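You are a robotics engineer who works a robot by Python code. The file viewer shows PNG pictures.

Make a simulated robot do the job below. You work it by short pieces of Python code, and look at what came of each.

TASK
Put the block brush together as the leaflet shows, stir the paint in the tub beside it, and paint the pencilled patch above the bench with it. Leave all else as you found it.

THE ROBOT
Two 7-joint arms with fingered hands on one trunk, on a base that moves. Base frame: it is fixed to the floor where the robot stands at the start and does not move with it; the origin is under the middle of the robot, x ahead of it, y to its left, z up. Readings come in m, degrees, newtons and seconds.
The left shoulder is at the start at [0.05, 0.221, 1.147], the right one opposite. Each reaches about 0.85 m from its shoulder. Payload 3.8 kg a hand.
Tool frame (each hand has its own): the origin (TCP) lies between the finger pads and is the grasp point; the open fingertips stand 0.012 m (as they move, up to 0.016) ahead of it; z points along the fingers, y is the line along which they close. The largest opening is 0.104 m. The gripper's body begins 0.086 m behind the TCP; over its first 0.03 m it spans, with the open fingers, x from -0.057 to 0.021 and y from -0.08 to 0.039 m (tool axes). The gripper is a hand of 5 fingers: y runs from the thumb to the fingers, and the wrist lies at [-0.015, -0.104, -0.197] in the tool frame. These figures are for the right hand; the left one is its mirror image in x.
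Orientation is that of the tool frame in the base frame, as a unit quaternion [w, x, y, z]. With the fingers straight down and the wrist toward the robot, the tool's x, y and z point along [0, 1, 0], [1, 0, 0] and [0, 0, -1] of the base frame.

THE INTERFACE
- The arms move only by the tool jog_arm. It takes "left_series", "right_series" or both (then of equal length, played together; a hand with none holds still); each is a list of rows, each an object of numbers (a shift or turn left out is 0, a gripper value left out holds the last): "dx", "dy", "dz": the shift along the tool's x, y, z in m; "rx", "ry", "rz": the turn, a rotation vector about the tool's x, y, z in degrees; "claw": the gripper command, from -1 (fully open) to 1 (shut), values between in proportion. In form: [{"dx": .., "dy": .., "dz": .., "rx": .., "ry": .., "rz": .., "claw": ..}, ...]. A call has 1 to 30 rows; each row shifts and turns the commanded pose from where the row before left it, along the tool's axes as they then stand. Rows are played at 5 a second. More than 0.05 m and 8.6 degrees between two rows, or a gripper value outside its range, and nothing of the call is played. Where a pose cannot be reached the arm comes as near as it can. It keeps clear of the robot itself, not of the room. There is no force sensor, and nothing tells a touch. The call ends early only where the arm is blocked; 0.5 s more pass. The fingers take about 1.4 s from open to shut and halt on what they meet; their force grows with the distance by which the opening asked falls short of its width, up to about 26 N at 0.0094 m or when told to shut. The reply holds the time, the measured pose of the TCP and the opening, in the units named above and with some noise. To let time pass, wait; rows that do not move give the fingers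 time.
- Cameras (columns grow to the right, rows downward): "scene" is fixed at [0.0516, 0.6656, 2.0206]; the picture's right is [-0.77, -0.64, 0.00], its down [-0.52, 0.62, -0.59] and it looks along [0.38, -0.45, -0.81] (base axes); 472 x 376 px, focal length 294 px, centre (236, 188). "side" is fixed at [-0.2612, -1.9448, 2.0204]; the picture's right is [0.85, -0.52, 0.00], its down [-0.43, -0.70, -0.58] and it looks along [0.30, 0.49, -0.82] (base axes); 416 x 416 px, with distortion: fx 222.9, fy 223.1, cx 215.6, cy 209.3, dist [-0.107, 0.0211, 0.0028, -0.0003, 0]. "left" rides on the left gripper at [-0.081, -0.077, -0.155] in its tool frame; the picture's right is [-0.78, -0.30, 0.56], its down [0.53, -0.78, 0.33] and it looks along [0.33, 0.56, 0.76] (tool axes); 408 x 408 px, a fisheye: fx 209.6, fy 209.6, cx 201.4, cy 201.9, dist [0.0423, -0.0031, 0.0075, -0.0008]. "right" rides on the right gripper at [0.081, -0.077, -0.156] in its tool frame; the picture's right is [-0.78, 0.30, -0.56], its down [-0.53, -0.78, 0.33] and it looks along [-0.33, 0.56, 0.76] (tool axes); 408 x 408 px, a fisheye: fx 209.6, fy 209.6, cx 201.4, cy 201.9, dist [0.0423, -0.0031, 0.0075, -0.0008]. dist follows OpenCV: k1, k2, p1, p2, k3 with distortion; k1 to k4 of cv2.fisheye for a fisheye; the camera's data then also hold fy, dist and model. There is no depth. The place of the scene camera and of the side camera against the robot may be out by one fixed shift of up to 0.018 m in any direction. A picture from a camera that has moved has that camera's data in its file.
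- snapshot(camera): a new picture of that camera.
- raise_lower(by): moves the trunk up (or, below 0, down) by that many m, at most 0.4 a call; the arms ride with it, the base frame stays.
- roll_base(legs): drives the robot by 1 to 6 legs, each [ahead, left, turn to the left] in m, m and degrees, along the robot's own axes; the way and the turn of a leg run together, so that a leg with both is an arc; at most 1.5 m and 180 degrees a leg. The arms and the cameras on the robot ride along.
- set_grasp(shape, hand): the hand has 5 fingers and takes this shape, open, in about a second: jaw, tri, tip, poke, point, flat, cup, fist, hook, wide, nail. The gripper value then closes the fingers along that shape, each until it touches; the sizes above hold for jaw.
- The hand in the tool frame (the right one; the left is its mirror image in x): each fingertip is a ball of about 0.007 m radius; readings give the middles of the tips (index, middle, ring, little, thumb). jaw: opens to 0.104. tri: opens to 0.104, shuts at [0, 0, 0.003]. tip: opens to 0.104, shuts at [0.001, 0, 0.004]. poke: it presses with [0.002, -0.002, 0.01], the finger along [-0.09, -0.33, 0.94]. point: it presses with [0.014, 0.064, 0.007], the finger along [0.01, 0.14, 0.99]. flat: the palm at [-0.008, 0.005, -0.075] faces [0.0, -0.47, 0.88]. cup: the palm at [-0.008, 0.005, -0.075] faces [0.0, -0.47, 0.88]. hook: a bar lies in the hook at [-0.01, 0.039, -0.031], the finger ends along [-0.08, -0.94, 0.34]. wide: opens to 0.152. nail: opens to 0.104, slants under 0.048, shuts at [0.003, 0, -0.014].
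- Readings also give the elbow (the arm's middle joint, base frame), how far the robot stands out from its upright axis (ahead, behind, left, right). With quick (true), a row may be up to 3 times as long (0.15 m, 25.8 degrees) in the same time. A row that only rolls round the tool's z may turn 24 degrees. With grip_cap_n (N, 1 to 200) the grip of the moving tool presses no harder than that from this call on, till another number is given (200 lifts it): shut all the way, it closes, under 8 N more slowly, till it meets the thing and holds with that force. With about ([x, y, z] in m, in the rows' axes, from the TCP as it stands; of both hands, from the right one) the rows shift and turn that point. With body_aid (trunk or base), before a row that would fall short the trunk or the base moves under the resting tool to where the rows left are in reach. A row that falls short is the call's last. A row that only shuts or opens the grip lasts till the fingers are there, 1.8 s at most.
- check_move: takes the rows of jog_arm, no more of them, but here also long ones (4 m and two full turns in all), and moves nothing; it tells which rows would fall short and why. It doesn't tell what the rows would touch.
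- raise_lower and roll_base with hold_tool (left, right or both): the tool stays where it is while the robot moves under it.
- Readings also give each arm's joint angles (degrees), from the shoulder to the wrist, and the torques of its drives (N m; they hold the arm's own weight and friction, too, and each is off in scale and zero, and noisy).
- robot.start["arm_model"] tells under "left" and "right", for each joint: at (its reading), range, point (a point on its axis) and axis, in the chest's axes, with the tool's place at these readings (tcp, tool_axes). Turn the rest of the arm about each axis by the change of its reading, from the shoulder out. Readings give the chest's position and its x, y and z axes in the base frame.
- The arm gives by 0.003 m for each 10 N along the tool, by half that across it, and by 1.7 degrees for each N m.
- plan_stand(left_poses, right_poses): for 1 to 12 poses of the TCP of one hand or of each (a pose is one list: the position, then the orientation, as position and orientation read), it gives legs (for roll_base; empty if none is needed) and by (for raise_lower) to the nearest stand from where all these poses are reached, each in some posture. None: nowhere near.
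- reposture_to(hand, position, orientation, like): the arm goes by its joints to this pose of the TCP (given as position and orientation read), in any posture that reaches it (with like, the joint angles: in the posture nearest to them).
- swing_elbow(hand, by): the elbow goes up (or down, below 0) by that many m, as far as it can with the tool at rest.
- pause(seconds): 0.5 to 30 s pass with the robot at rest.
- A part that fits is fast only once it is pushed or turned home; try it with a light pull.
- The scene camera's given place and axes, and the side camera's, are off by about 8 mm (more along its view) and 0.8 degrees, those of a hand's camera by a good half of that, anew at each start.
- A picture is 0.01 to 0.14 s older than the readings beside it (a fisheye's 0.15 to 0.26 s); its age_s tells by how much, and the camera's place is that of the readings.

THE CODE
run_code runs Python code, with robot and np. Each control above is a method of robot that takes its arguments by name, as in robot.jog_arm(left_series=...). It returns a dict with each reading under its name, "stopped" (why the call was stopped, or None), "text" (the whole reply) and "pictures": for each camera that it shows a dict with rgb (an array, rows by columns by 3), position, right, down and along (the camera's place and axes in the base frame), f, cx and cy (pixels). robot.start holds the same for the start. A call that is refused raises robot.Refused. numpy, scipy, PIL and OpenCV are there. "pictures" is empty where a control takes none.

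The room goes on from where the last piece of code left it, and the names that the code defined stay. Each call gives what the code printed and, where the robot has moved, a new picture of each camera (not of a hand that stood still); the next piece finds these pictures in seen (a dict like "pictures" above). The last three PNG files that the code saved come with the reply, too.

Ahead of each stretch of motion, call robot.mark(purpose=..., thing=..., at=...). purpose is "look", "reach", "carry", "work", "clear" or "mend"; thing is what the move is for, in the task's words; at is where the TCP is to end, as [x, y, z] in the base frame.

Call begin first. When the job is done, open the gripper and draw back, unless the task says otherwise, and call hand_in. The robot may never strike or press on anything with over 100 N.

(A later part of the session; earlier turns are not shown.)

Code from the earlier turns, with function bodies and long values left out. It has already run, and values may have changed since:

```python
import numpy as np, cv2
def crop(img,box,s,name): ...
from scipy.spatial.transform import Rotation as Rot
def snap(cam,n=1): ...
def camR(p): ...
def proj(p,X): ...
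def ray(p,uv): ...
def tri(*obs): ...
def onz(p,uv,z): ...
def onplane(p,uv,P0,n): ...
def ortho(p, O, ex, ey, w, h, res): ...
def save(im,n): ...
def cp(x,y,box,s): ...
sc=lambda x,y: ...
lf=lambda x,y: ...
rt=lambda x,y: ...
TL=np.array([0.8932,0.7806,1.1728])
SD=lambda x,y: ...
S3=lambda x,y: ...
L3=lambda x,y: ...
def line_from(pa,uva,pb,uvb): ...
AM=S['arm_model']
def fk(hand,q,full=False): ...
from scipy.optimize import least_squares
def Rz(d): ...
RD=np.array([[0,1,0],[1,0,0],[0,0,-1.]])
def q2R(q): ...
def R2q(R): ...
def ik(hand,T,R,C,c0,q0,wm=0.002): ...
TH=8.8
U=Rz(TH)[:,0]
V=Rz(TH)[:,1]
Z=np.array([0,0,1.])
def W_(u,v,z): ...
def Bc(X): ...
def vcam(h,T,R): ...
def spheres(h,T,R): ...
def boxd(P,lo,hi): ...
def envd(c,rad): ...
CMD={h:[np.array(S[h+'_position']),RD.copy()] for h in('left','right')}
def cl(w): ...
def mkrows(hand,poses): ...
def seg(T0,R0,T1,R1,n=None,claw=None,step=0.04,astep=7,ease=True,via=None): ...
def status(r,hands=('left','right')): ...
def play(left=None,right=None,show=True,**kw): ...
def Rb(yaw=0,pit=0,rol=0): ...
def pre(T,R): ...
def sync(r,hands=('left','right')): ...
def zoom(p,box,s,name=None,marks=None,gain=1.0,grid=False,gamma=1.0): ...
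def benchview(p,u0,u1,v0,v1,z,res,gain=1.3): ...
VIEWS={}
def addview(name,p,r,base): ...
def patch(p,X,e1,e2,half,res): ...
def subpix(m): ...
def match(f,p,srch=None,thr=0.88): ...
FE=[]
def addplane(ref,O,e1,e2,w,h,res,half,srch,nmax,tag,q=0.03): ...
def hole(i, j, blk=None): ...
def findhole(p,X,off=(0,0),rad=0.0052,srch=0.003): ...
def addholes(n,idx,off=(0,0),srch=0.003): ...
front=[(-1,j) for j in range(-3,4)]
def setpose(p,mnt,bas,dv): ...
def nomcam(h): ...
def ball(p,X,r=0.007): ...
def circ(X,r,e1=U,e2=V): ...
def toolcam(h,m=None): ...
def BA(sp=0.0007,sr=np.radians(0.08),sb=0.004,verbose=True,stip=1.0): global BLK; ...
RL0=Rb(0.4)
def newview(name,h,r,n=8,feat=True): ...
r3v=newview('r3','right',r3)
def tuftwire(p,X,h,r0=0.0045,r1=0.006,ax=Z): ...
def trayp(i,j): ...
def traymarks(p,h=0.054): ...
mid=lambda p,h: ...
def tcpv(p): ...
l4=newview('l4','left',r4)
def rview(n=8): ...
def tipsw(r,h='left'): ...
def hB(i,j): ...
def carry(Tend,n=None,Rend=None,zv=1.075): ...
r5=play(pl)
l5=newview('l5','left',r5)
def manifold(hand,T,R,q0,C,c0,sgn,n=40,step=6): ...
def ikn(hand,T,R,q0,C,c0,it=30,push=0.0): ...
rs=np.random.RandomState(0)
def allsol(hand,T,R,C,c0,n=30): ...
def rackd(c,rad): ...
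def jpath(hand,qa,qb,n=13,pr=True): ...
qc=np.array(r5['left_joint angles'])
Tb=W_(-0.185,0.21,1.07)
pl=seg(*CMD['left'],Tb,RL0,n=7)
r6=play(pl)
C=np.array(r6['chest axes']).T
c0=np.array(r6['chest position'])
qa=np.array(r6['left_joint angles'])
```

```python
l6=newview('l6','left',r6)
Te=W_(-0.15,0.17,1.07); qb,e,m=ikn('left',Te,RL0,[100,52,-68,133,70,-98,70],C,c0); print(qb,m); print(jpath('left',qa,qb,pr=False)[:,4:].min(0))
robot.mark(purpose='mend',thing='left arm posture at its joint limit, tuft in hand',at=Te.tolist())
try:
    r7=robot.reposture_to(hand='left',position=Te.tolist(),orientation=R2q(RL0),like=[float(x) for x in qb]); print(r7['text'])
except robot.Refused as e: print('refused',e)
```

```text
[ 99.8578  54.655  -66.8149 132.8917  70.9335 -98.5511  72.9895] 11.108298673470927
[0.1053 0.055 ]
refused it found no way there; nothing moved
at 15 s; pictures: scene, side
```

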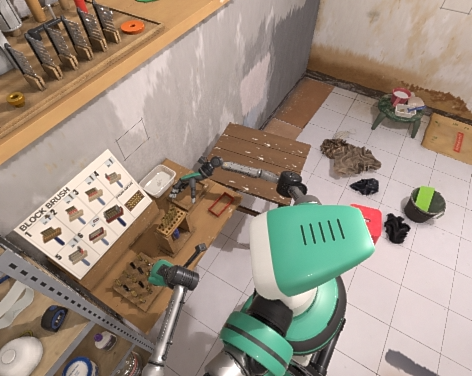

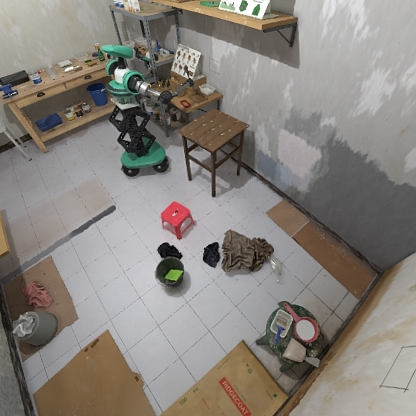

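```python
cands=[]
for be in [(-0.185,0.21,1.07),(-0.17,0.2,1.05),(-0.19,0.25,1.05),(-0.16,0.17,1.03),(-0.2,0.15,1.05),(-0.17,0.12,1.07)]:
    for q0 in ([100,55,-68,135,70,-98,70],[75,55,-45,135,60,-105,60]):
        qb,e,m=ikn('left',W_(*be),RL0,q0,C,c0); o=jpath('left',qa,qb,pr=False)
        a=Bc(Tb); d=np.array(be)-a; tt=np.clip((o[:,:3]-a)@d/(d@d+1e-12),0,1); dev=np.linalg.norm(o[:,:3]-a-tt[:,None]*d,axis=1)
        print(be,np.round(qb),round(m),'dev',round(dev.max(),3),'tilt',round(o[:,3].max()),'minz',round(o[:,2].min(),3),'env',round(o[:,4].min(),3),'rack',round(o[:,5].min(),3))
        if m>2 and o[:,5].min()>0.05 and o[:,4].min()>0.07: cands.append((dev.max(),be,qb))
r7=None
for dev,be,qb in sorted(cands,key=lambda a:a[0]):
    Te=W_(*be); robot.mark(purpose='mend',thing='left arm posture at its joint limit, tuft in hand',at=Te.tolist())
    try:
        r7=robot.reposture_to(hand='left',position=Te.tolist(),orientation=R2q(RL0),like=[float(x) for x in qb]); print(be,r7['text']); break
    except robot.Refused as e: print('refused',be,e)
```

```text
(-0.185, 0.21, 1.07) [ 99.  67. -63. 141.  76. -97.  71.] 3 dev 0.108 tilt 21 minz 1.066 env 0.155 rack 0.074
(-0.185, 0.21, 1.07) [  76.   57.  -39.  141.   69. -109.   67.] 3 dev 0.124 tilt 22 minz 1.057 env 0.155 rack 0.074
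(-0.17, 0.2, 1.05) [ 97.  64. -66. 140.  71. -95.  72.] 4 dev 0.112 tilt 22 minz 1.05 env 0.136 rack 0.068
(-0.17, 0.2, 1.05) [  74.   56.  -43.  140.   64. -107.   67.] 4 dev 0.129 tilt 23 minz 1.04 env 0.136 rack 0.067
(-0.19, 0.25, 1.05) [ 95.  79. -63. 144.  76. -89.  64.] 0 dev 0.07 tilt 16 minz 1.05 env 0.155 rack 0.077
(-0.19, 0.25, 1.05) [ 67.  72. -33. 144.  72. -98.  62.] 0 dev 0.074 tilt 16 minz 1.049 env 0.155 rack 0.077
(-0.16, 0.17, 1.03) [ 96.  57. -70. 138.  66. -95.  76.] 6 dev 0.116 tilt 26 minz 1.03 env 0.105 rack 0.061
(-0.16, 0.17, 1.03) [  74.   49.  -49.  138.   57. -108.   69.] 6 dev 0.137 tilt 26 minz 1.019 env 0.105 rack 0.06
(-0.2, 0.15, 1.05) [ 100.   53.  -68.  142.   71. -102.   83.] 2 dev 0.105 tilt 28 minz 1.049 env 0.12 rack 0.075
(-0.2, 0.15, 1.05) [  78.   44.  -48.  142.   62. -116.   77.] -1 dev 0.127 tilt 29 minz 1.03 env 0.12 rack 0.074
(-0.17, 0.12, 1.07) [ 102.   44.  -69.  133.   71. -103.   82.] 11 dev 0.118 tilt 32 minz 1.056 env 0.085 rack 0.061
(-0.17, 0.12, 1.07) [  83.   35.  -51.  133.   59. -118.   75.] -3 dev 0.141 tilt 33 minz 1.035 env 0.085 rack 0.059
refused (-0.185, 0.21, 1.07) it found no way there; nothing moved
refused (-0.17, 0.2, 1.05) it found no way there; nothing moved
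refused (-0.16, 0.17, 1.03) it found no way there; nothing moved
refused (-0.17, 0.12, 1.07) it found no way there; nothing moved
refused (-0.185, 0.21, 1.07) it found no way there; nothing moved
refused (-0.17, 0.2, 1.05) it found no way there; nothing moved
refused (-0.16, 0.17, 1.03) it found no way there; nothing moved
at 15 s; pictures: scene, side
```

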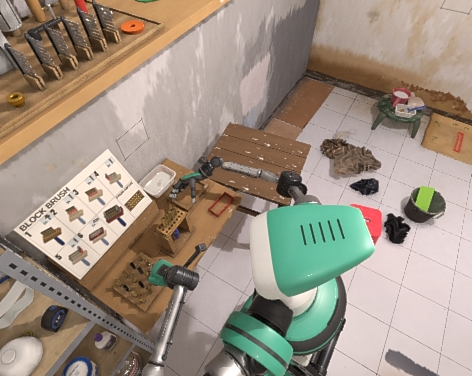

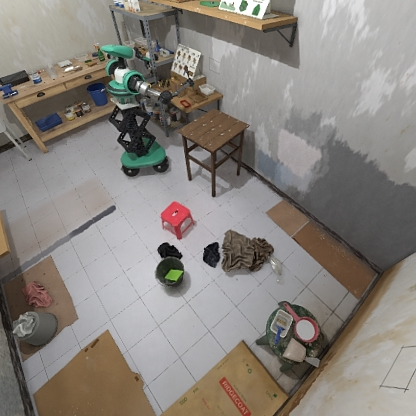

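```python
for bs,yaw in [((-0.19,0.33,1.03),0),((-0.19,0.36,1.05),0),((-0.21,0.29,1.03),-30),((-0.22,0.30,1.05),-40),((-0.2,0.31,1.0),-20),((-0.2,0.34,1.03),-20)]:
    R=Rb(yaw); q,e,m=ikn('left',W_(*bs),R,[-10,110,45,138,85,-70,55],C,c0)
    print(bs,yaw)
    best=None
    for sg in(1,-1):
        M=manifold('left',W_(*bs),R,q,C,c0,sg,n=31,step=6)
        if M[-1][1][2]<M[0][1][2]-0.03:
            for qq,e,m in M[::5]: print('    ',np.round(qq),np.round(e,3),round(m))
```

```text
(-0.19, 0.33, 1.03) 0
     [ -6.  77.  37. 143.  73. -88.  44.] [0.051 0.845 1.09 ] 1
     [ 13.  65.  21. 143.  67. -99.  40.] [0.079 0.831 1.037] 1
     [  24.   48.   16.  143.   56. -114.   32.] [0.128 0.789 0.969] 1
     [  30.   30.   15.  143.   42. -126.   19.] [0.179 0.727 0.924] -11
     [  35.   15.   16.  143.   24. -134.    3.] [0.221 0.662 0.907] -19
     [  39.    1.   19.  143.    5. -138.  -15.] [0.253 0.6   0.909] -23
     [  44.  -12.   22.  143.  -15. -136.  -33.] [0.279 0.54  0.926] -21
(-0.19, 0.36, 1.05) 0
     [ -3.  72.  40. 140.  75. -93.  37.] [0.05  0.84  1.071] 4
     [  16.   61.   26.  140.   68. -105.   33.] [0.088 0.823 1.018] 4
     [  28.   44.   21.  140.   56. -120.   24.] [0.145 0.78  0.963] -5
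     [  35.   27.   20.  140.   40. -132.   11.] [0.201 0.722 0.931] -17
     [  41.   13.   22.  140.   22. -139.   -5.] [0.246 0.663 0.923] -24
     [  46.    2.   24.  140.    2. -141.  -23.] [0.279 0.609 0.932] -26
     [  52.  -10.   28.  140.  -18. -139.  -41.] [0.306 0.556 0.953] -24
(-0.21, 0.29, 1.03) -30
     [ -8.  75.  40. 142.  89. -79.  16.] [0.046 0.843 1.085] 2
     [ 11.  64.  24. 142.  83. -91.  15.] [0.075 0.829 1.032] 2
     [  23.   47.   18.  142.   74. -108.   11.] [0.126 0.786 0.965] 2
     [  30.   28.   17.  142.   62. -124.    4.] [0.182 0.72  0.921] -9
     [  36.   11.   19.  142.   45. -137.   -9.] [0.229 0.649 0.907] -22
     [  41.   -2.   21.  142.   26. -145.  -25.] [0.262 0.588 0.914] -30
     [  45.  -12.   24.  142.    6. -148.  -43.] [0.285 0.538 0.932] -33
(-0.22, 0.3, 1.05) -40
     [ -6.  74.  43. 139.  98. -83.   3.] [0.046 0.842 1.08 ] 5
     [ 13.  64.  27. 139.  92. -94.   4.] [0.079 0.829 1.031] 5
     [  26.   47.   21.  139.   83. -111.    3.] [0.136 0.789 0.971] 4
     [  35.   28.   21.  139.   71. -128.   -1.] [0.2   0.724 0.932] -13
     [  42.   12.   23.  139.   56. -143.  -12.] [0.252 0.655 0.925] -28
     [  47.   -1.   25.  139.   36. -152.  -27.] [0.286 0.6   0.936] -37
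     [  52.   -9.   28.  139.   15. -156.  -46.] [0.306 0.559 0.953] -41
(-0.2, 0.31, 1.0) -20
     [-10.  69.  36. 144.  77. -81.  22.] [0.037 0.834 1.055] 0
     [  7.  56.  24. 144.  70. -95.  18.] [0.069 0.807 0.99 ] 0
     [  17.   38.   20.  144.   59. -111.   10.] [0.118 0.752 0.927] 0
     [  25.   20.   20.  144.   45. -125.   -2.] [0.17  0.681 0.893] -10
     [  31.    4.   22.  144.   28. -134.  -17.] [0.213 0.612 0.887] -19
     [  36.   -9.   25.  144.    9. -138.  -35.] [0.247 0.552 0.901] -23
     [  42.  -20.   29.  144.  -10. -138.  -53.] [0.273 0.498 0.929] -23
(-0.2, 0.34, 1.03) -20
     [ -5.  67.  40. 139.  82. -88.  16.] [0.041 0.831 1.045] 5
     [  12.   54.   29.  139.   74. -102.   13.] [0.084 0.805 0.987] 5
     [  24.   37.   24.  139.   63. -118.    7.] [0.144 0.754 0.935] -3
     [  33.   20.   25.  139.   48. -132.   -5.] [0.202 0.691 0.911] -17
     [  39.    7.   27.  139.   29. -140.  -20.] [0.248 0.631 0.912] -25
     [  45.   -5.   29.  139.    9. -144.  -38.] [0.281 0.58  0.928] -29
     [  52.  -15.   33.  139.  -11. -144.  -56.] [0.306 0.534 0.954] -29
at 15 s; pictures: none, as the robot has not moved
```

```python
Tb2=W_(-0.188,0.345,1.04); pl=seg(*CMD['left'],Tb2,RL0,n=4)
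c=robot.check_move(left_series=mkrows('left',pl)); print(c['text'])
robot.mark(purpose='mend',thing='left arm posture at its joint limit, tuft in hand',at=Tb2.tolist())
r7=play(pl); print(r7['left_elbow'])
q=r7['left_joint angles']
for sg in(1,-1):
    for qq,e,m in manifold('left',Tb2,RL0,q,C,c0,sg,n=26,step=6)[::4]: print('    ',np.round(qq),np.round(e,3),round(m))
    print()
```

```text
every row is in reach
left fingertips at the last pose, as now bent (base frame): [[0.415, 0.681, 1.035], [0.41, 0.698, 1.035], [0.393, 0.712, 1.105], [0.39, 0.724, 1.11], [0.392, 0.686, 1.036]]
t 17.3 stopped None chest [0.0781, 0.3335, 1.155] base [0.0692, 0.3319, 9.0]
left B [-0.1881  0.3437  1.0377] err mm [-0.1 -1.3 -2.3] deg [-0.09  0.07  0.13] w 0.0026 q [-38.4, 80.3, 67.8, 141.6, 76.8, -81.5, 43.4]
[0.0293, 0.846, 1.1275]
     [-38.  80.  69. 141.  78. -82.  43.] [0.031 0.846 1.122] 3
     [-20.  79.  53. 141.  76. -86.  42.] [0.039 0.846 1.106] 3
     [ -3.  74.  37. 141.  74. -90.  41.] [0.051 0.843 1.081] 3
     [ 12.  66.  25. 141.  69. -99.  38.] [0.076 0.832 1.039] 3
     [  22.   53.   19.  141.   61. -111.   32.] [0.116 0.804 0.987] 3
     [  29.   38.   17.  141.   50. -122.   23.] [0.16  0.76  0.946] -7
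     [  34.   25.   18.  141.   37. -131.   12.] [0.201 0.71  0.923] -16

     [-38.  80.  69. 141.  78. -82.  43.] [0.031 0.846 1.122] 3
     [-55.  81.  85. 141.  79. -80.  43.] [0.026 0.846 1.136] 3
     [-72.  81. 102. 141.  80. -77.  44.] [0.021 0.845 1.148] -6
     [-89.  80. 118. 141.  82. -74.  44.] [0.016 0.843 1.163] -23
     [-107.   77.  134.  141.   83.  -71.   45.] [0.009 0.84  1.182] -41
     [-123.   72.  148.  141.   87.  -64.   45.] [0.    0.831 1.215] -57
     [-137.   61.  158.  141.   92.  -53.   46.] [-0.009  0.807  1.271] -71
at 17 s; pictures: scene, left, side
```

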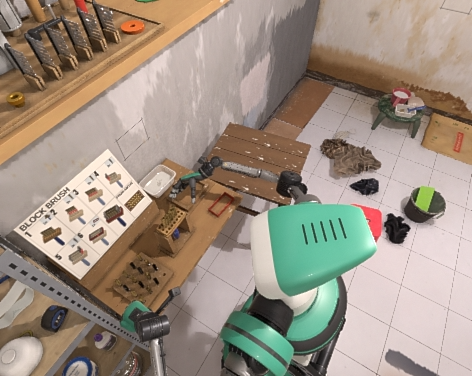

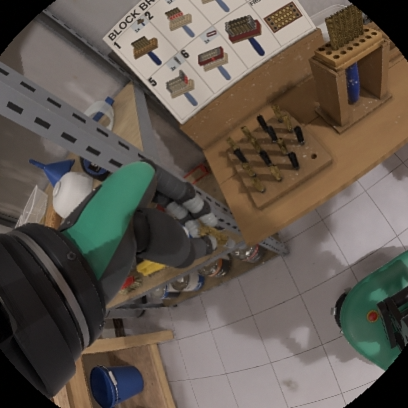

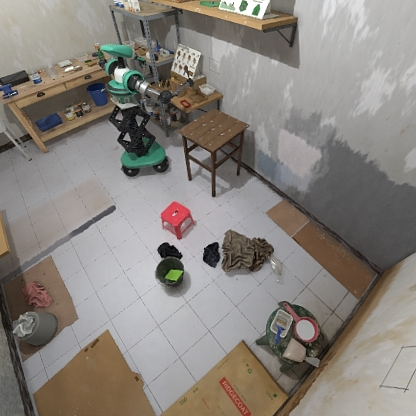

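```python
print(r5['left_fingertips'],r6['left_fingertips'],r7['left_fingertips'],sep='\n')
l7=snap('left',8)
save(np.hstack([zoom(p,(175,200,250,275),6.5,gain=1.5) for p in(l5,l6,l7)]),'a.png')
```

```text
[[-0.0089, 0.0111, 0.0036], [0.0082, 0.0085, 0.0033], [0.0258, -0.0054, -0.066], [0.0371, -0.0058, -0.0709], [-0.0001, -0.0101, 0.0031]]
[[-0.0089, 0.0111, 0.0036], [0.0095, 0.0084, 0.004], [0.0258, -0.0054, -0.066], [0.0371, -0.0058, -0.0709], [-0.0001, -0.0101, 0.0031]]
[[-0.0093, 0.0103, 0.0056], [0.0095, 0.0084, 0.004], [0.0258, -0.0054, -0.066], [0.0371, -0.0058, -0.0709], [-0.0001, -0.0101, 0.0031]]
at 17 s; pictures: a.png
```

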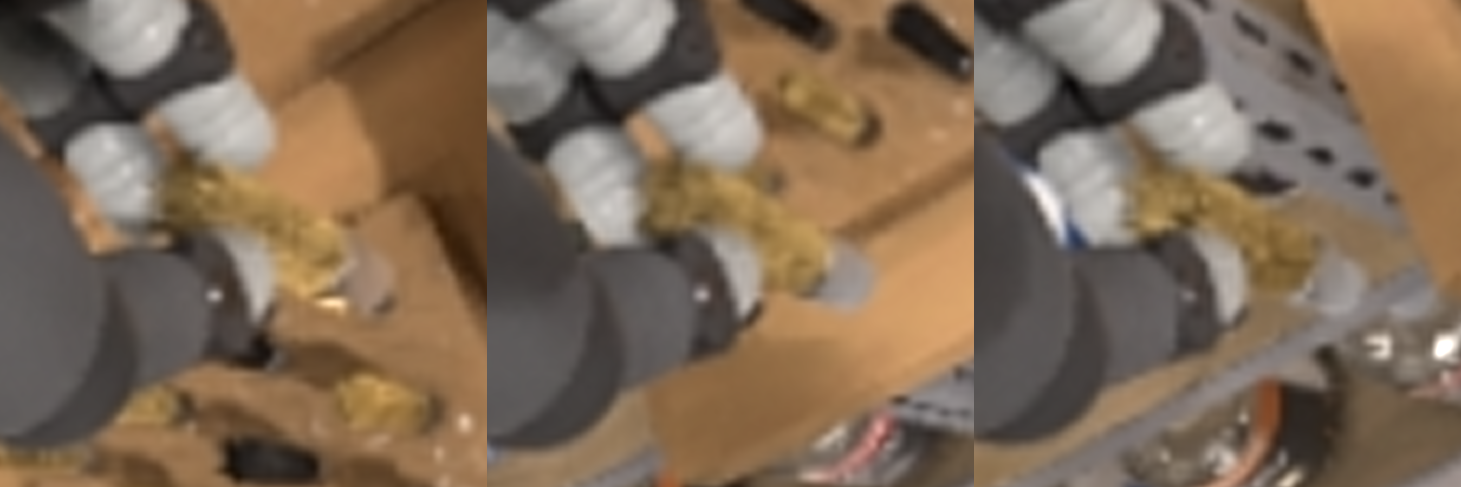

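```python
robot.mark(purpose='mend',thing='left arm posture at its joint limit, tuft in hand',at=Tb2.tolist())
r8=robot.swing_elbow(hand='left',by=-0.11); status(r8,['left']); print(r8['left_elbow'])
h=hB(1,2); Th=W_(h[0]-0.001,h[1],1.045)
pl=seg(*CMD['left'],Th,RL0,via=[W_(-0.12,0.22,1.0),W_(0.022,0.17,1.06)],n=12)
print(np.array([Bc(p[0]) for p in pl]))
print(robot.check_move(left_series=mkrows('left',pl))['text'])
```

```text
t 19.2 stopped None chest [0.0786, 0.3346, 1.1538] base [0.0692, 0.3319, 9.0]
left B [-0.1881  0.3439  1.0382] err mm [-0.1 -1.1 -1.8] deg [-0.09  0.07  0.13] w 0.0038 q [15.4, 61.4, 22.1, 141.5, 66.0, -102.7, 36.4]
[0.089, 0.8238, 1.0214]
[[-0.177   0.3264  1.0346]
 [-0.1616  0.3041  1.0298]
 [-0.1416  0.2795  1.0267]
 [-0.1179  0.2538  1.0261]
 [-0.0916  0.2276  1.028 ]
 [-0.0645  0.2009  1.0319]
 [-0.0383  0.1735  1.0369]
 [-0.0152  0.1449  1.042 ]
 [ 0.003   0.1152  1.0458]
 [ 0.0147  0.0857  1.0474]
 [ 0.0203  0.0588  1.0469]
 [ 0.0216  0.0367  1.045 ]]
every row is in reach
left fingertips at the last pose, as now bent (base frame): [[0.669, 0.41, 1.04], [0.665, 0.427, 1.04], [0.649, 0.44, 1.11], [0.646, 0.452, 1.115], [0.648, 0.416, 1.041]]
at 19 s; pictures: scene, side
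```

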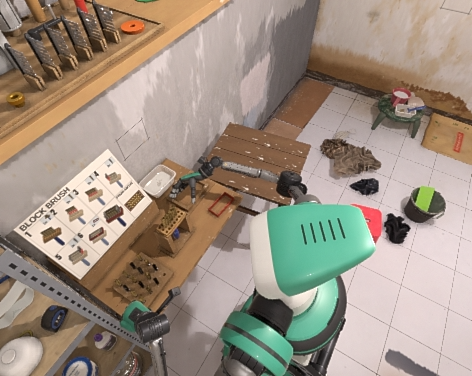

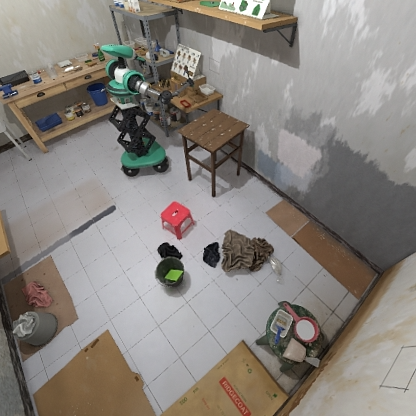

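```python
tc=toolcam('left')
for L in(0.055,0.06,0.065,0.07,0.075): print(L,proj(tc,np.array([0,0.001,L])))
Th=W_(h[0]-0.001,h[1],1.048)
pl=seg(*CMD['left'],Th,RL0,via=[W_(-0.12,0.22,1.0),W_(0.022,0.17,1.065)],n=12)
robot.mark(purpose='carry',thing='light tuft to the back row of the block',at=Th.tolist())
r9=play(pl); print(r9['left_fingertips'],r9['left_elbow'])
l9=newview('l9','left',r9); rv=rview()
def holemarks(p): return [(proj(p,circ(hole(i,j),0.0052)),(0,255,255),'loop') for i in(-1,0,1) for j in range(-3,4)]
im1=zoom(l9,(180,170,330,310),8,'a.png',holemarks(l9),gain=1.4)
im2=zoom(rv,(0,160,140,300),9,'b.png',holemarks(rv)+[(ball(rv,t),(255,0,255),'loop') for t in tipsw(r9)[[0,1,4]]],gain=1.4)
```

```text
0.055 [228.4026 242.3777]
0.06 [230.2957 243.0765]
0.065 [232.1248 243.7502]
0.07 [233.8929 244.3998]
0.075 [235.6026 245.0267]
t 22.1 stopped None chest [0.0788, 0.3344, 1.152] base [0.0692, 0.3319, 9.0]
left B [0.0241 0.0365 1.0481] err mm [ 2.5 -0.1  0.1] deg [0.07 0.09 0.13] w 0.0039 q [84.5, 11.5, -55.4, 84.3, 37.9, -99.3, 52.7]
[[-0.0085, 0.0096, 0.0042], [0.0095, 0.0084, 0.004], [0.0258, -0.0054, -0.066], [0.0371, -0.0058, -0.0709], [0.0009, -0.0096, 0.0026]] [0.3663, 0.6346, 1.0962]
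at 22 s; pictures: scene, left, side, a.png, b.png
```

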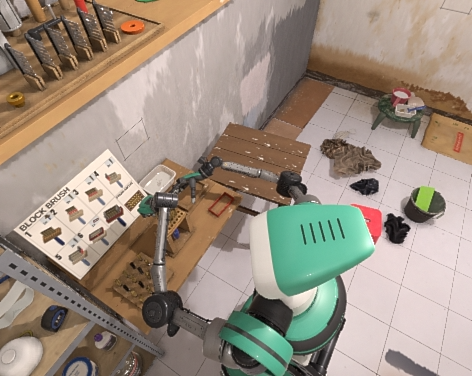

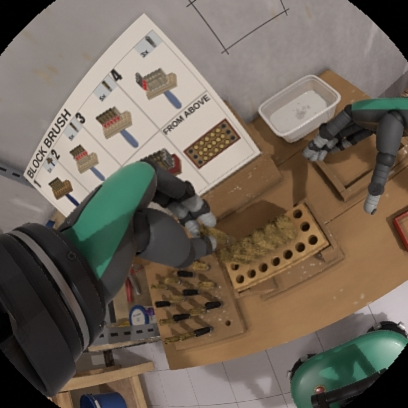

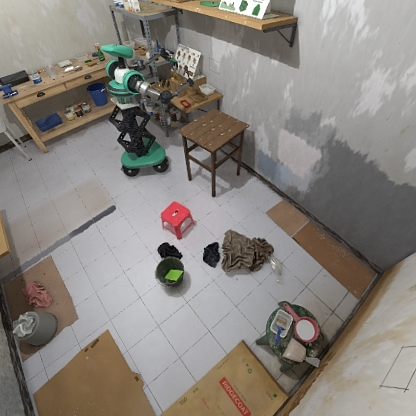

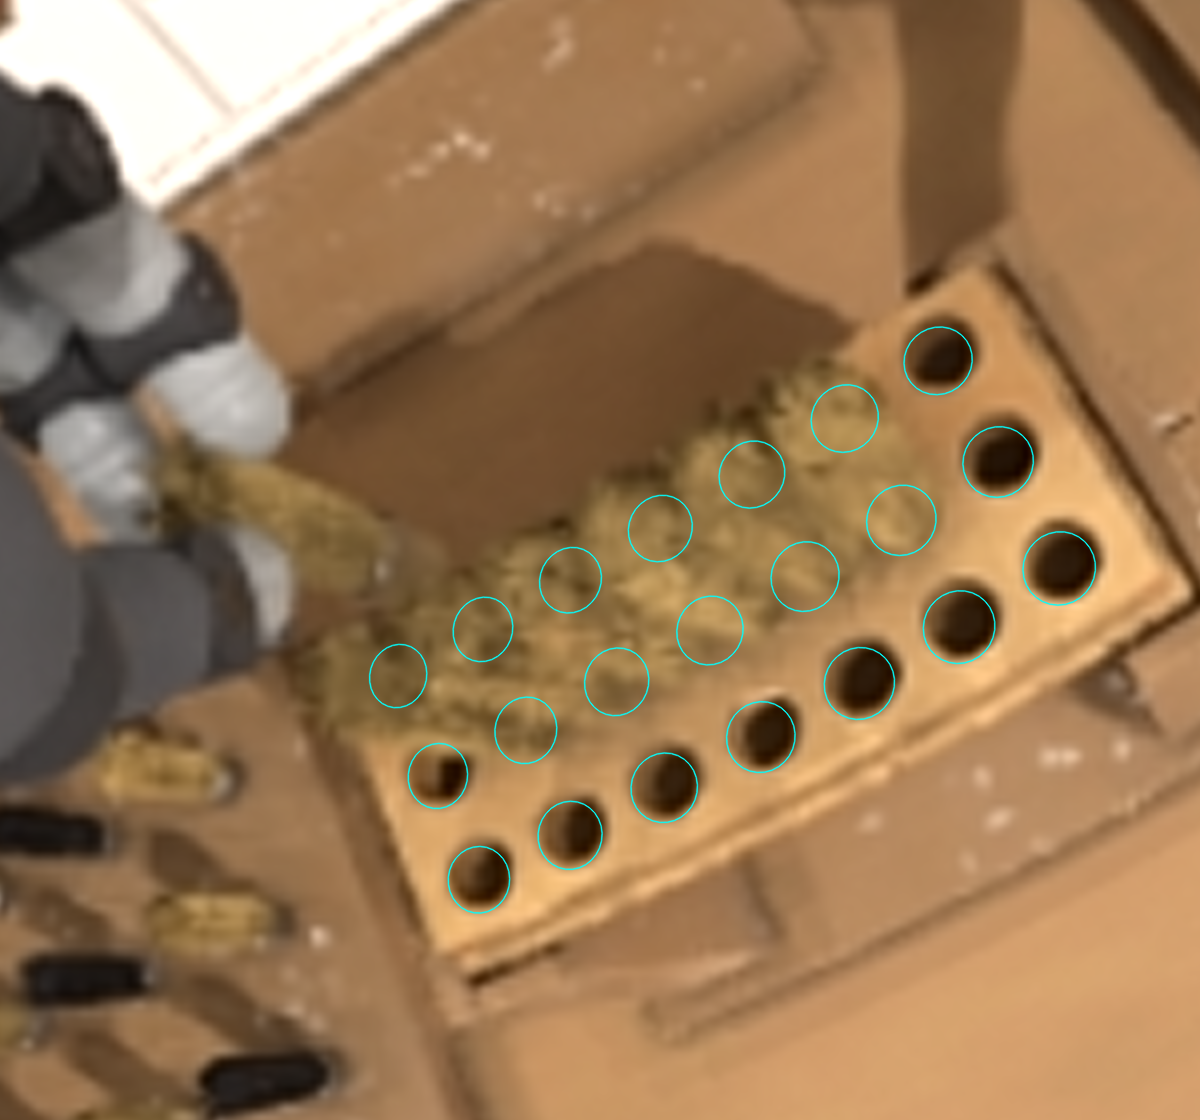

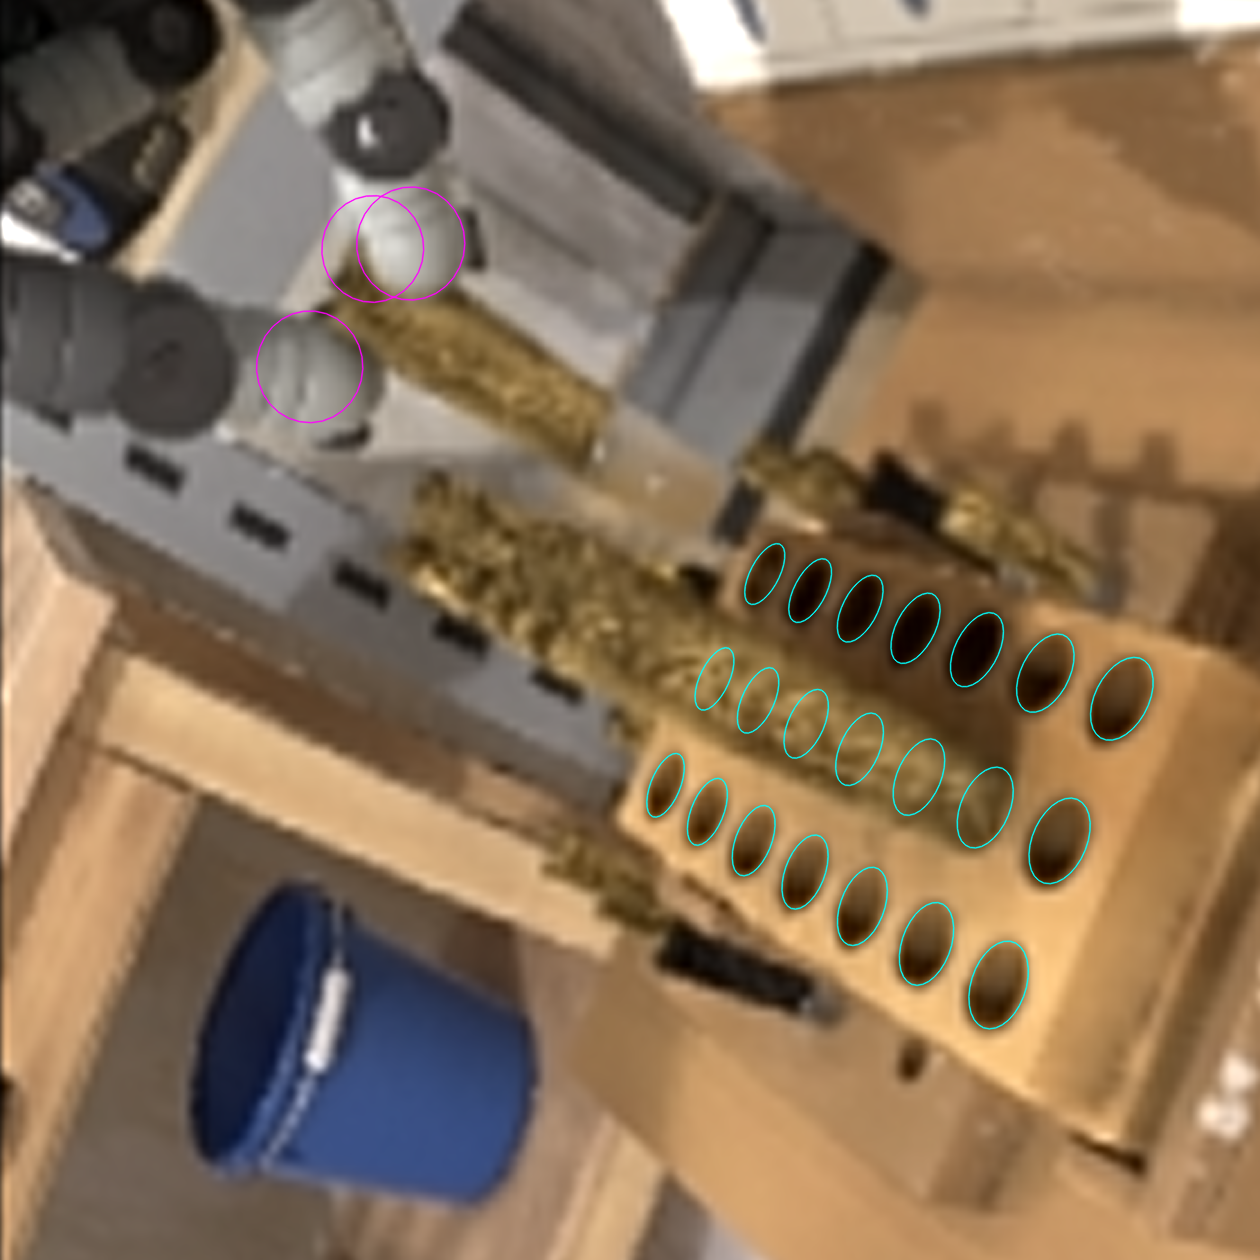

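```python
addholes('l9',front+[(0,3),(0,-3),(1,-3)],srch=0.003)
addholes('l5',front+[(0,3),(0,-3),(1,3)],srch=0.003)
BA(verbose=2)
def localize(p,idx,srch=0.002,verbose=True,feat=True):
    Xs=[];uv=[];w=[];tag=[]
    for ij in idx:
        o=findhole(p,hole(*ij),srch=srch)
        if o is not None and o[1]>0.1: Xs.append(hole(*ij)); uv.append(o[0]); w.append(0.1); tag.append(ij)
    nh=len(Xs)
    if feat:
        for f in FE:
            if len(f['obs'])>=4 and f['tag'] in('leaf','bench','wall','floor'):
                o=match(f,p,srch=5)
                if o is not None: Xs.append(f['X']); uv.append(o); w.append(0.25)
    Xs=np.array(Xs);uv=np.array(uv);w=np.array(w)[:,None]; pos=p['position'].copy(); Rc=camR(p)
    def st(x): p['position']=pos+x[:3]; p['right'],p['down'],p['along']=(Rot.from_rotvec(x[3:]).as_matrix()@Rc).T
    def f(x): st(x); return np.r_[((proj(p,Xs)-uv)/w).ravel(),x[:3]/0.002,x[3:]/0.004]
    o=least_squares(f,np.zeros(6),loss='cauchy',f_scale=2,x_scale=1e-3); e=(f(o.x)[:2*len(Xs)].reshape(-1,2)*w)
    if verbose: print(p['name'],'holes',nh,'rms',np.round(np.sqrt(np.mean(e[:nh]**2)),2) if nh else None,'feat',len(Xs)-nh,'shift',np.round(o.x[:3]*1000,1),np.round(np.degrees(o.x[3:]),2))
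    return p
RREF=r3v; rv=rview(12); back=[(1,j) for j in range(-3,4)]
localize(rv,front+back+[(0,-3)])
def sideview(p,X,w=0.04,zlo=-0.01,zhi=0.10,res=0.00015,gain=1.4,src=None):
    d=X-p['position']; d[2]=0; d/=np.linalg.norm(d); e=np.cross(d,Z)   # e: to the right as seen
    i,j=np.meshgrid(np.arange(int(round(w/res))),np.arange(int(round((zhi-zlo)/res))))
    P=X+(i[...,None]*res-w/2)*e+(zhi-j[...,None]*res)*Z; uv=proj(p,P).astype(np.float32)
    im=cv2.remap(p['fl'] if src is None else src,uv[...,0],uv[...,1],cv2.INTER_CUBIC)
    return np.clip(im*gain,0,255).astype(np.uint8),e
def ticks(im,w,zlo,zhi,res,hw=0.0052):
    im=im.copy()
    for z in np.arange(np.ceil(zlo*200)/200,zhi,0.005):
        y=int(round((zhi-z)/res)); big=abs(z*100-round(z*100))<1e-6
        cv2.line(im,(0,y),(14 if big else 7,y),(255,255,0),1)
        if big: cv2.putText(im,str(int(round(z*1000))),(16,y+4),0,0.4,(255,255,0),1)
    for x in(-hw,0,hw):
        xx=int(round((x+w/2)/res))
        for y in range(0,im.shape[0],12): cv2.line(im,(xx,y),(xx,y+2),(0,255,255) if x else (255,0,0),1)
    return im
X=hole(1,2); kw=dict(w=0.04,zlo=-0.01,zhi=0.10,res=0.0001)
a,_=sideview(rv,X,**kw); b,_=sideview(r3v,X,**kw); c,_=sideview(l9,X,**kw)
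save(np.hstack([ticks(a,**kw),ticks(b,**kw),ticks(c,**kw)]),'a.png')
T,R=tcpv(l9); print(Bc(T),Bc(CMD['left'][0]),Rot.from_matrix(R@CMD['left'][1].T).as_rotvec(degrees=True),hB(1,2))
```

```text
it 28 cost 1038.179748073007 {'l0': (91, 0.07, 11, 0.19), 'r0': (66, 0.14, 9, 0.09), 'l1': (73, 0.1, 0, 0), 'r1': (57, 0.09, 0, 0), 'l2': (66, 0.07, 10, 0.07), 'r2': (50, 0.06, 12, 0.17), 's0': (86, 0.1, 0, 0), 'l3': (26, 0.07, 7, 0.05), 'r3': (47, 0.07, 13, 0.08), 'l4': (15, 0.06, 0, 0), 'l5': (52, 0.04, 10, 0.07), 'l6': (50, 0.06, 0, 0), 'l9': (49, 0.05, 10, 0.23), 'tipsleft': [[0.4, -0.6], [-0.8, 1.1], [-0.6, 1.6], [0.6, 0.5], [-0.6, -0.4]], 'tipsright': [[-0.0, 0.3], [0.1, -0.3], [-0.1, 0.4], [0.6, -0.3]]}
left [-0.856   3.6013 -9.5943] [-0.3048  0.0899  0.1907] sd [0.4091 0.4763 0.8668]
right [ 4.4393  0.2654 -1.2571] [ 0.0551  0.0678 -0.1222] sd [0.4672 0.4831 0.8582]
scene [ 4.7618 -0.273  -3.6877] [-0.318  -0.3434 -0.1973] sd [2.0079 2.0724 1.8728]
base [0.0008 0.0007 0.0012] BLK [0.0046 0.0033 0.9647 0.3906 0.0165 0.018 ] [0.0005 0.0005 0.0007 0.0008 0.     0.    ]
l0 dv [-0.9 -0.2 -1.1] [-0.06  0.02 -0.08] tcp-says [-0.9  0.1 -1.4]
r0 dv [-0.3  0.8  1. ] [-0.09  0.05  0.09] tcp-says [-0.1 -0.3  0.7]
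l1 dv [ 1.  -1.4 -0.3] [0.11 0.17 0.  ] tcp-says [ 1.1 -0.9 -0.3]
r1 dv [0.1 0.2 0.5] [ 0.07 -0.02 -0.08] tcp-says [-0.2  0.1  1.1]
l2 dv [-0.2 -2.1  0.2] [ 0.11 -0.04 -0.08] tcp-says [ 0.7 -0.4  0.3]
r2 dv [-0.7 -1.4 -1.2] [ 0.04  0.07 -0.04] tcp-says [ 0.4 -0.  -1.4]
l3 dv [ 0.7  0.1 -0.1] [-0.03  0.01  0.04] tcp-says [-0.2 -1.4  0. ]
r3 dv [ 0.6  1.5 -0.3] [-0.05  0.01  0.02] tcp-says [-0.1  0.7  0.4]
l4 dv [ 0.4 -0.1 -0.3] [-0.01 -0.02 -0.04] tcp-says [ 0.2 -0.2 -1.3]
l5 dv [-1.7  0.7  2.3] [-0.05 -0.2   0.04] tcp-says [-1.3  0.5 -0.8]
l6 dv [ 0.7  1.5 -0.6] [-0.17 -0.09  0.07] tcp-says [-0.5  1.4  0.2]
l9 dv [-0.4 -0.4 -1.5] [0.1  0.14 0.01] tcp-says [-0.7 -0.8 -0.2]
right holes 15 rms 0.08 feat 46 shift [ 0.6 -0.5  0.2] [-0.02  0.15 -0.03]
[0.0244 0.0375 1.047 ] [0.0216 0.0367 1.048 ] [0.24   0.068  0.2182] [0.0224 0.0363 0.9647]
at 22 s; pictures: a.png
```

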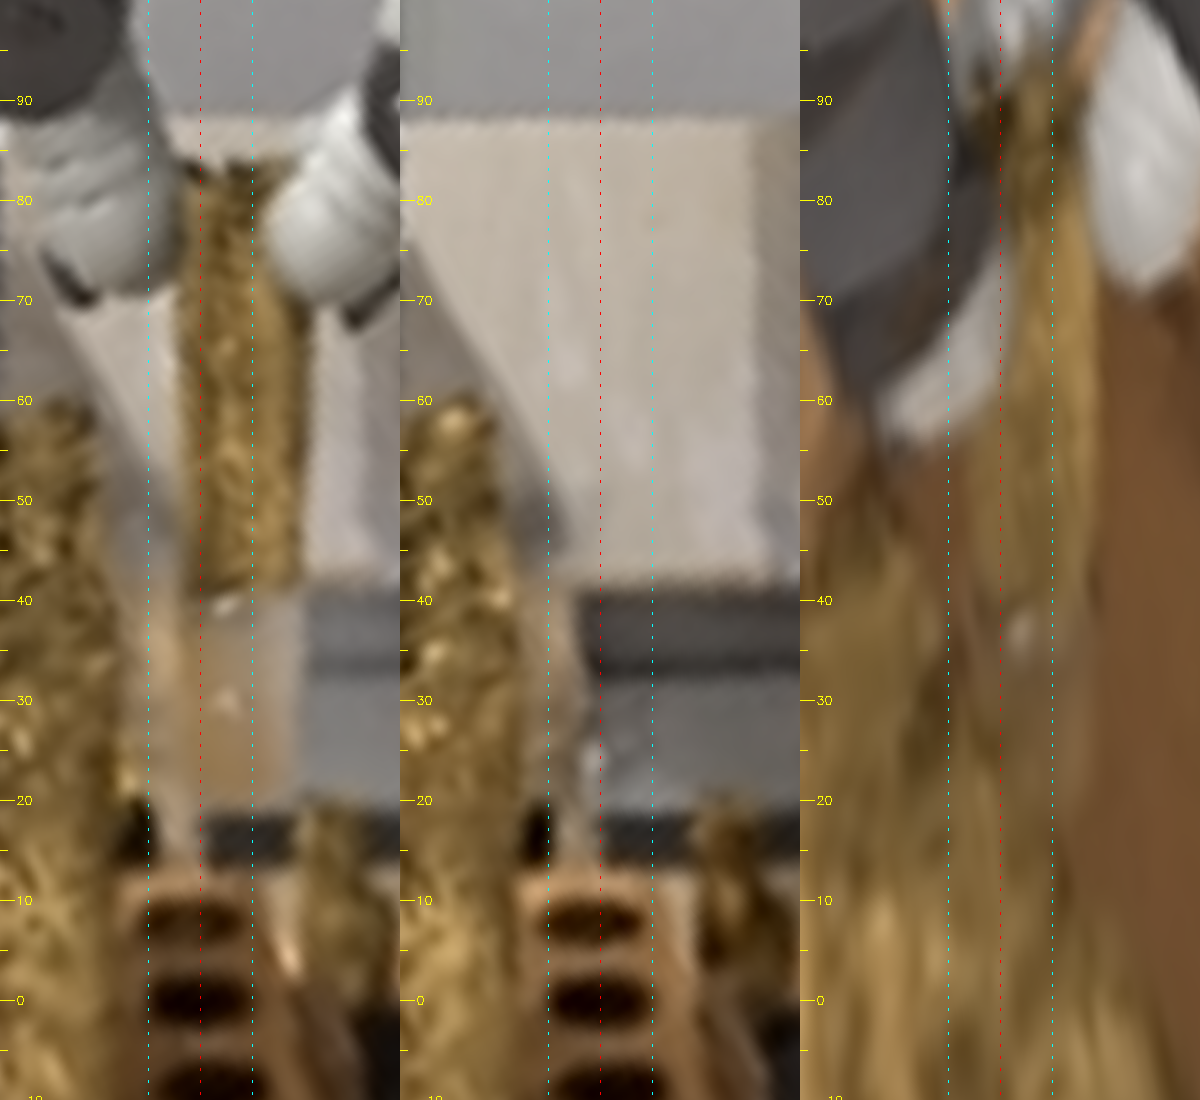

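```python
Xl=np.array([f['X'] for f in FE if f['tag']=='leaf' and len(f['obs'])>=5]); cl_=Xl.mean(0); nl=np.linalg.svd(Xl-cl_)[2][-1]
e1=np.cross(nl,Z); e1/=np.linalg.norm(e1); e1*=np.sign(e1@-V); e2=np.cross(nl,e1); e2*=np.sign(-e2[2])
O=onplane(VIEWS['l2'],proj(VIEWS['l2'],TL),cl_,nl)
def leafv(p,x0,y0,w,h,res,gain=1.3):
    i,j=np.meshgrid(np.arange(int(round(w/res))),np.arange(int(round(h/res))))
    uv=proj(p,O+(x0+i[...,None]*res)*e1+(y0+j[...,None]*res)*e2).astype(np.float32)
    return cv2.remap(p['fl'],uv[...,0],uv[...,1],cv2.INTER_LANCZOS4)*gain
vs=[VIEWS[n] for n in('l3','l4','l5')]
ims=[leafv(p,0.205,0.16,0.1,0.13,0.0002) for p in vs]
save(np.clip(np.hstack(ims),0,255).astype(np.uint8),'a.png')
ims=[leafv(VIEWS[n],0.0,0.03,0.42,0.26,0.0003) for n in('l9',)]
save(np.clip(ims[0],0,255).astype(np.uint8),'b.png')
ims=[leafv(VIEWS[n],0.0,0.03,0.42,0.26,0.0003) for n in('l3',)]
save(np.clip(ims[0],0,255).astype(np.uint8),'c.png')
```

```text
at 22 s; pictures: a.png, b.png, c.png
```

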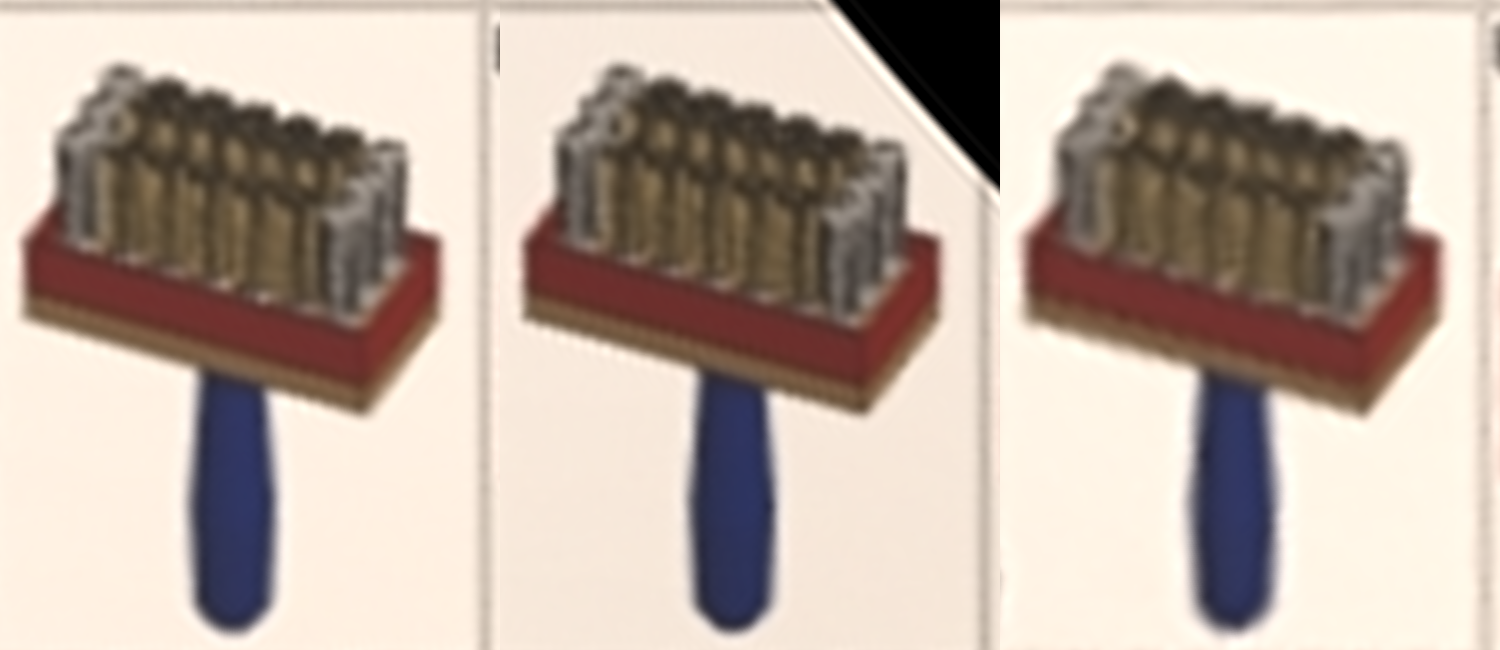

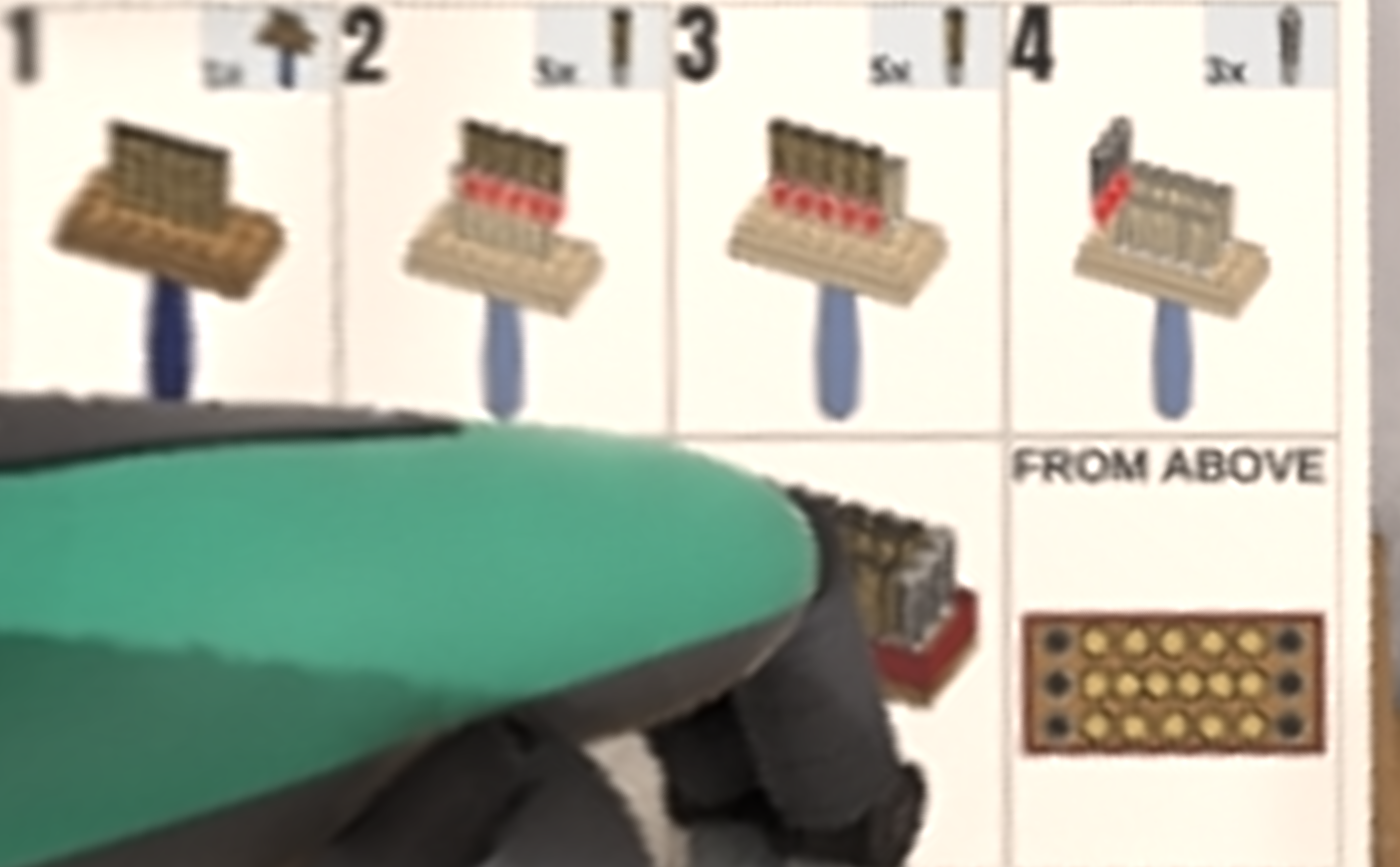

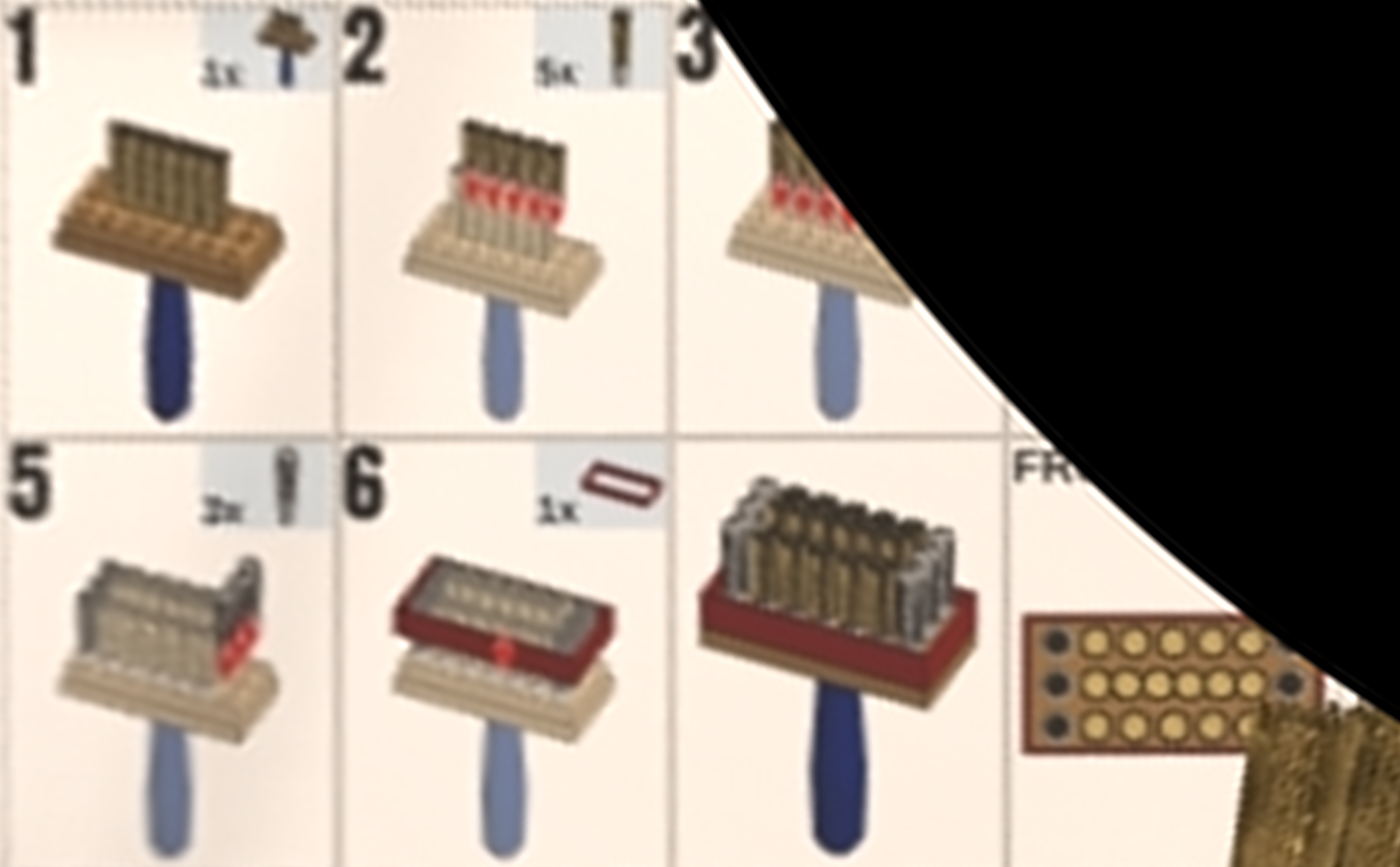

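```python
def toolview(p):
    q=toolcam('left'); q['fl']=p['fl']; q['rgb']=p['rgb']; 
    F=np.diag([1.,1,1]); Mw=Rz(TH)@RD  # put the tool frame at the origin in bench orientation
    q['position']=Mw@q['position']; q['right'],q['down'],q['along']=(Mw@camR(q)).T; return q
kw=dict(w=0.028,zlo=-0.08,zhi=0.01,res=0.0001)
ims=[ticks(sideview(toolview(p),0.001*U,**kw,gain=1.6)[0],**kw) for p in(l4,l5,l6,l7,l9)]
save(np.hstack(ims),'a.png')
kw=dict(w=0.03,zlo=0.005,zhi=0.055,res=0.00006)
a,_=sideview(rv,X,**kw,gain=1.0); rr3=dict(r3v); b,_=sideview(rr3,X,**kw,gain=1.0)
d=np.clip(128+3*(a.astype(float)-b),0,255).astype(np.uint8)
a2=np.clip((a.astype(float)-50)*2.6,0,255).astype(np.uint8)
save(np.hstack([ticks(a2,**kw),ticks(d,**kw)]),'b.png')
```

```text
at 22 s; pictures: a.png, b.png
```

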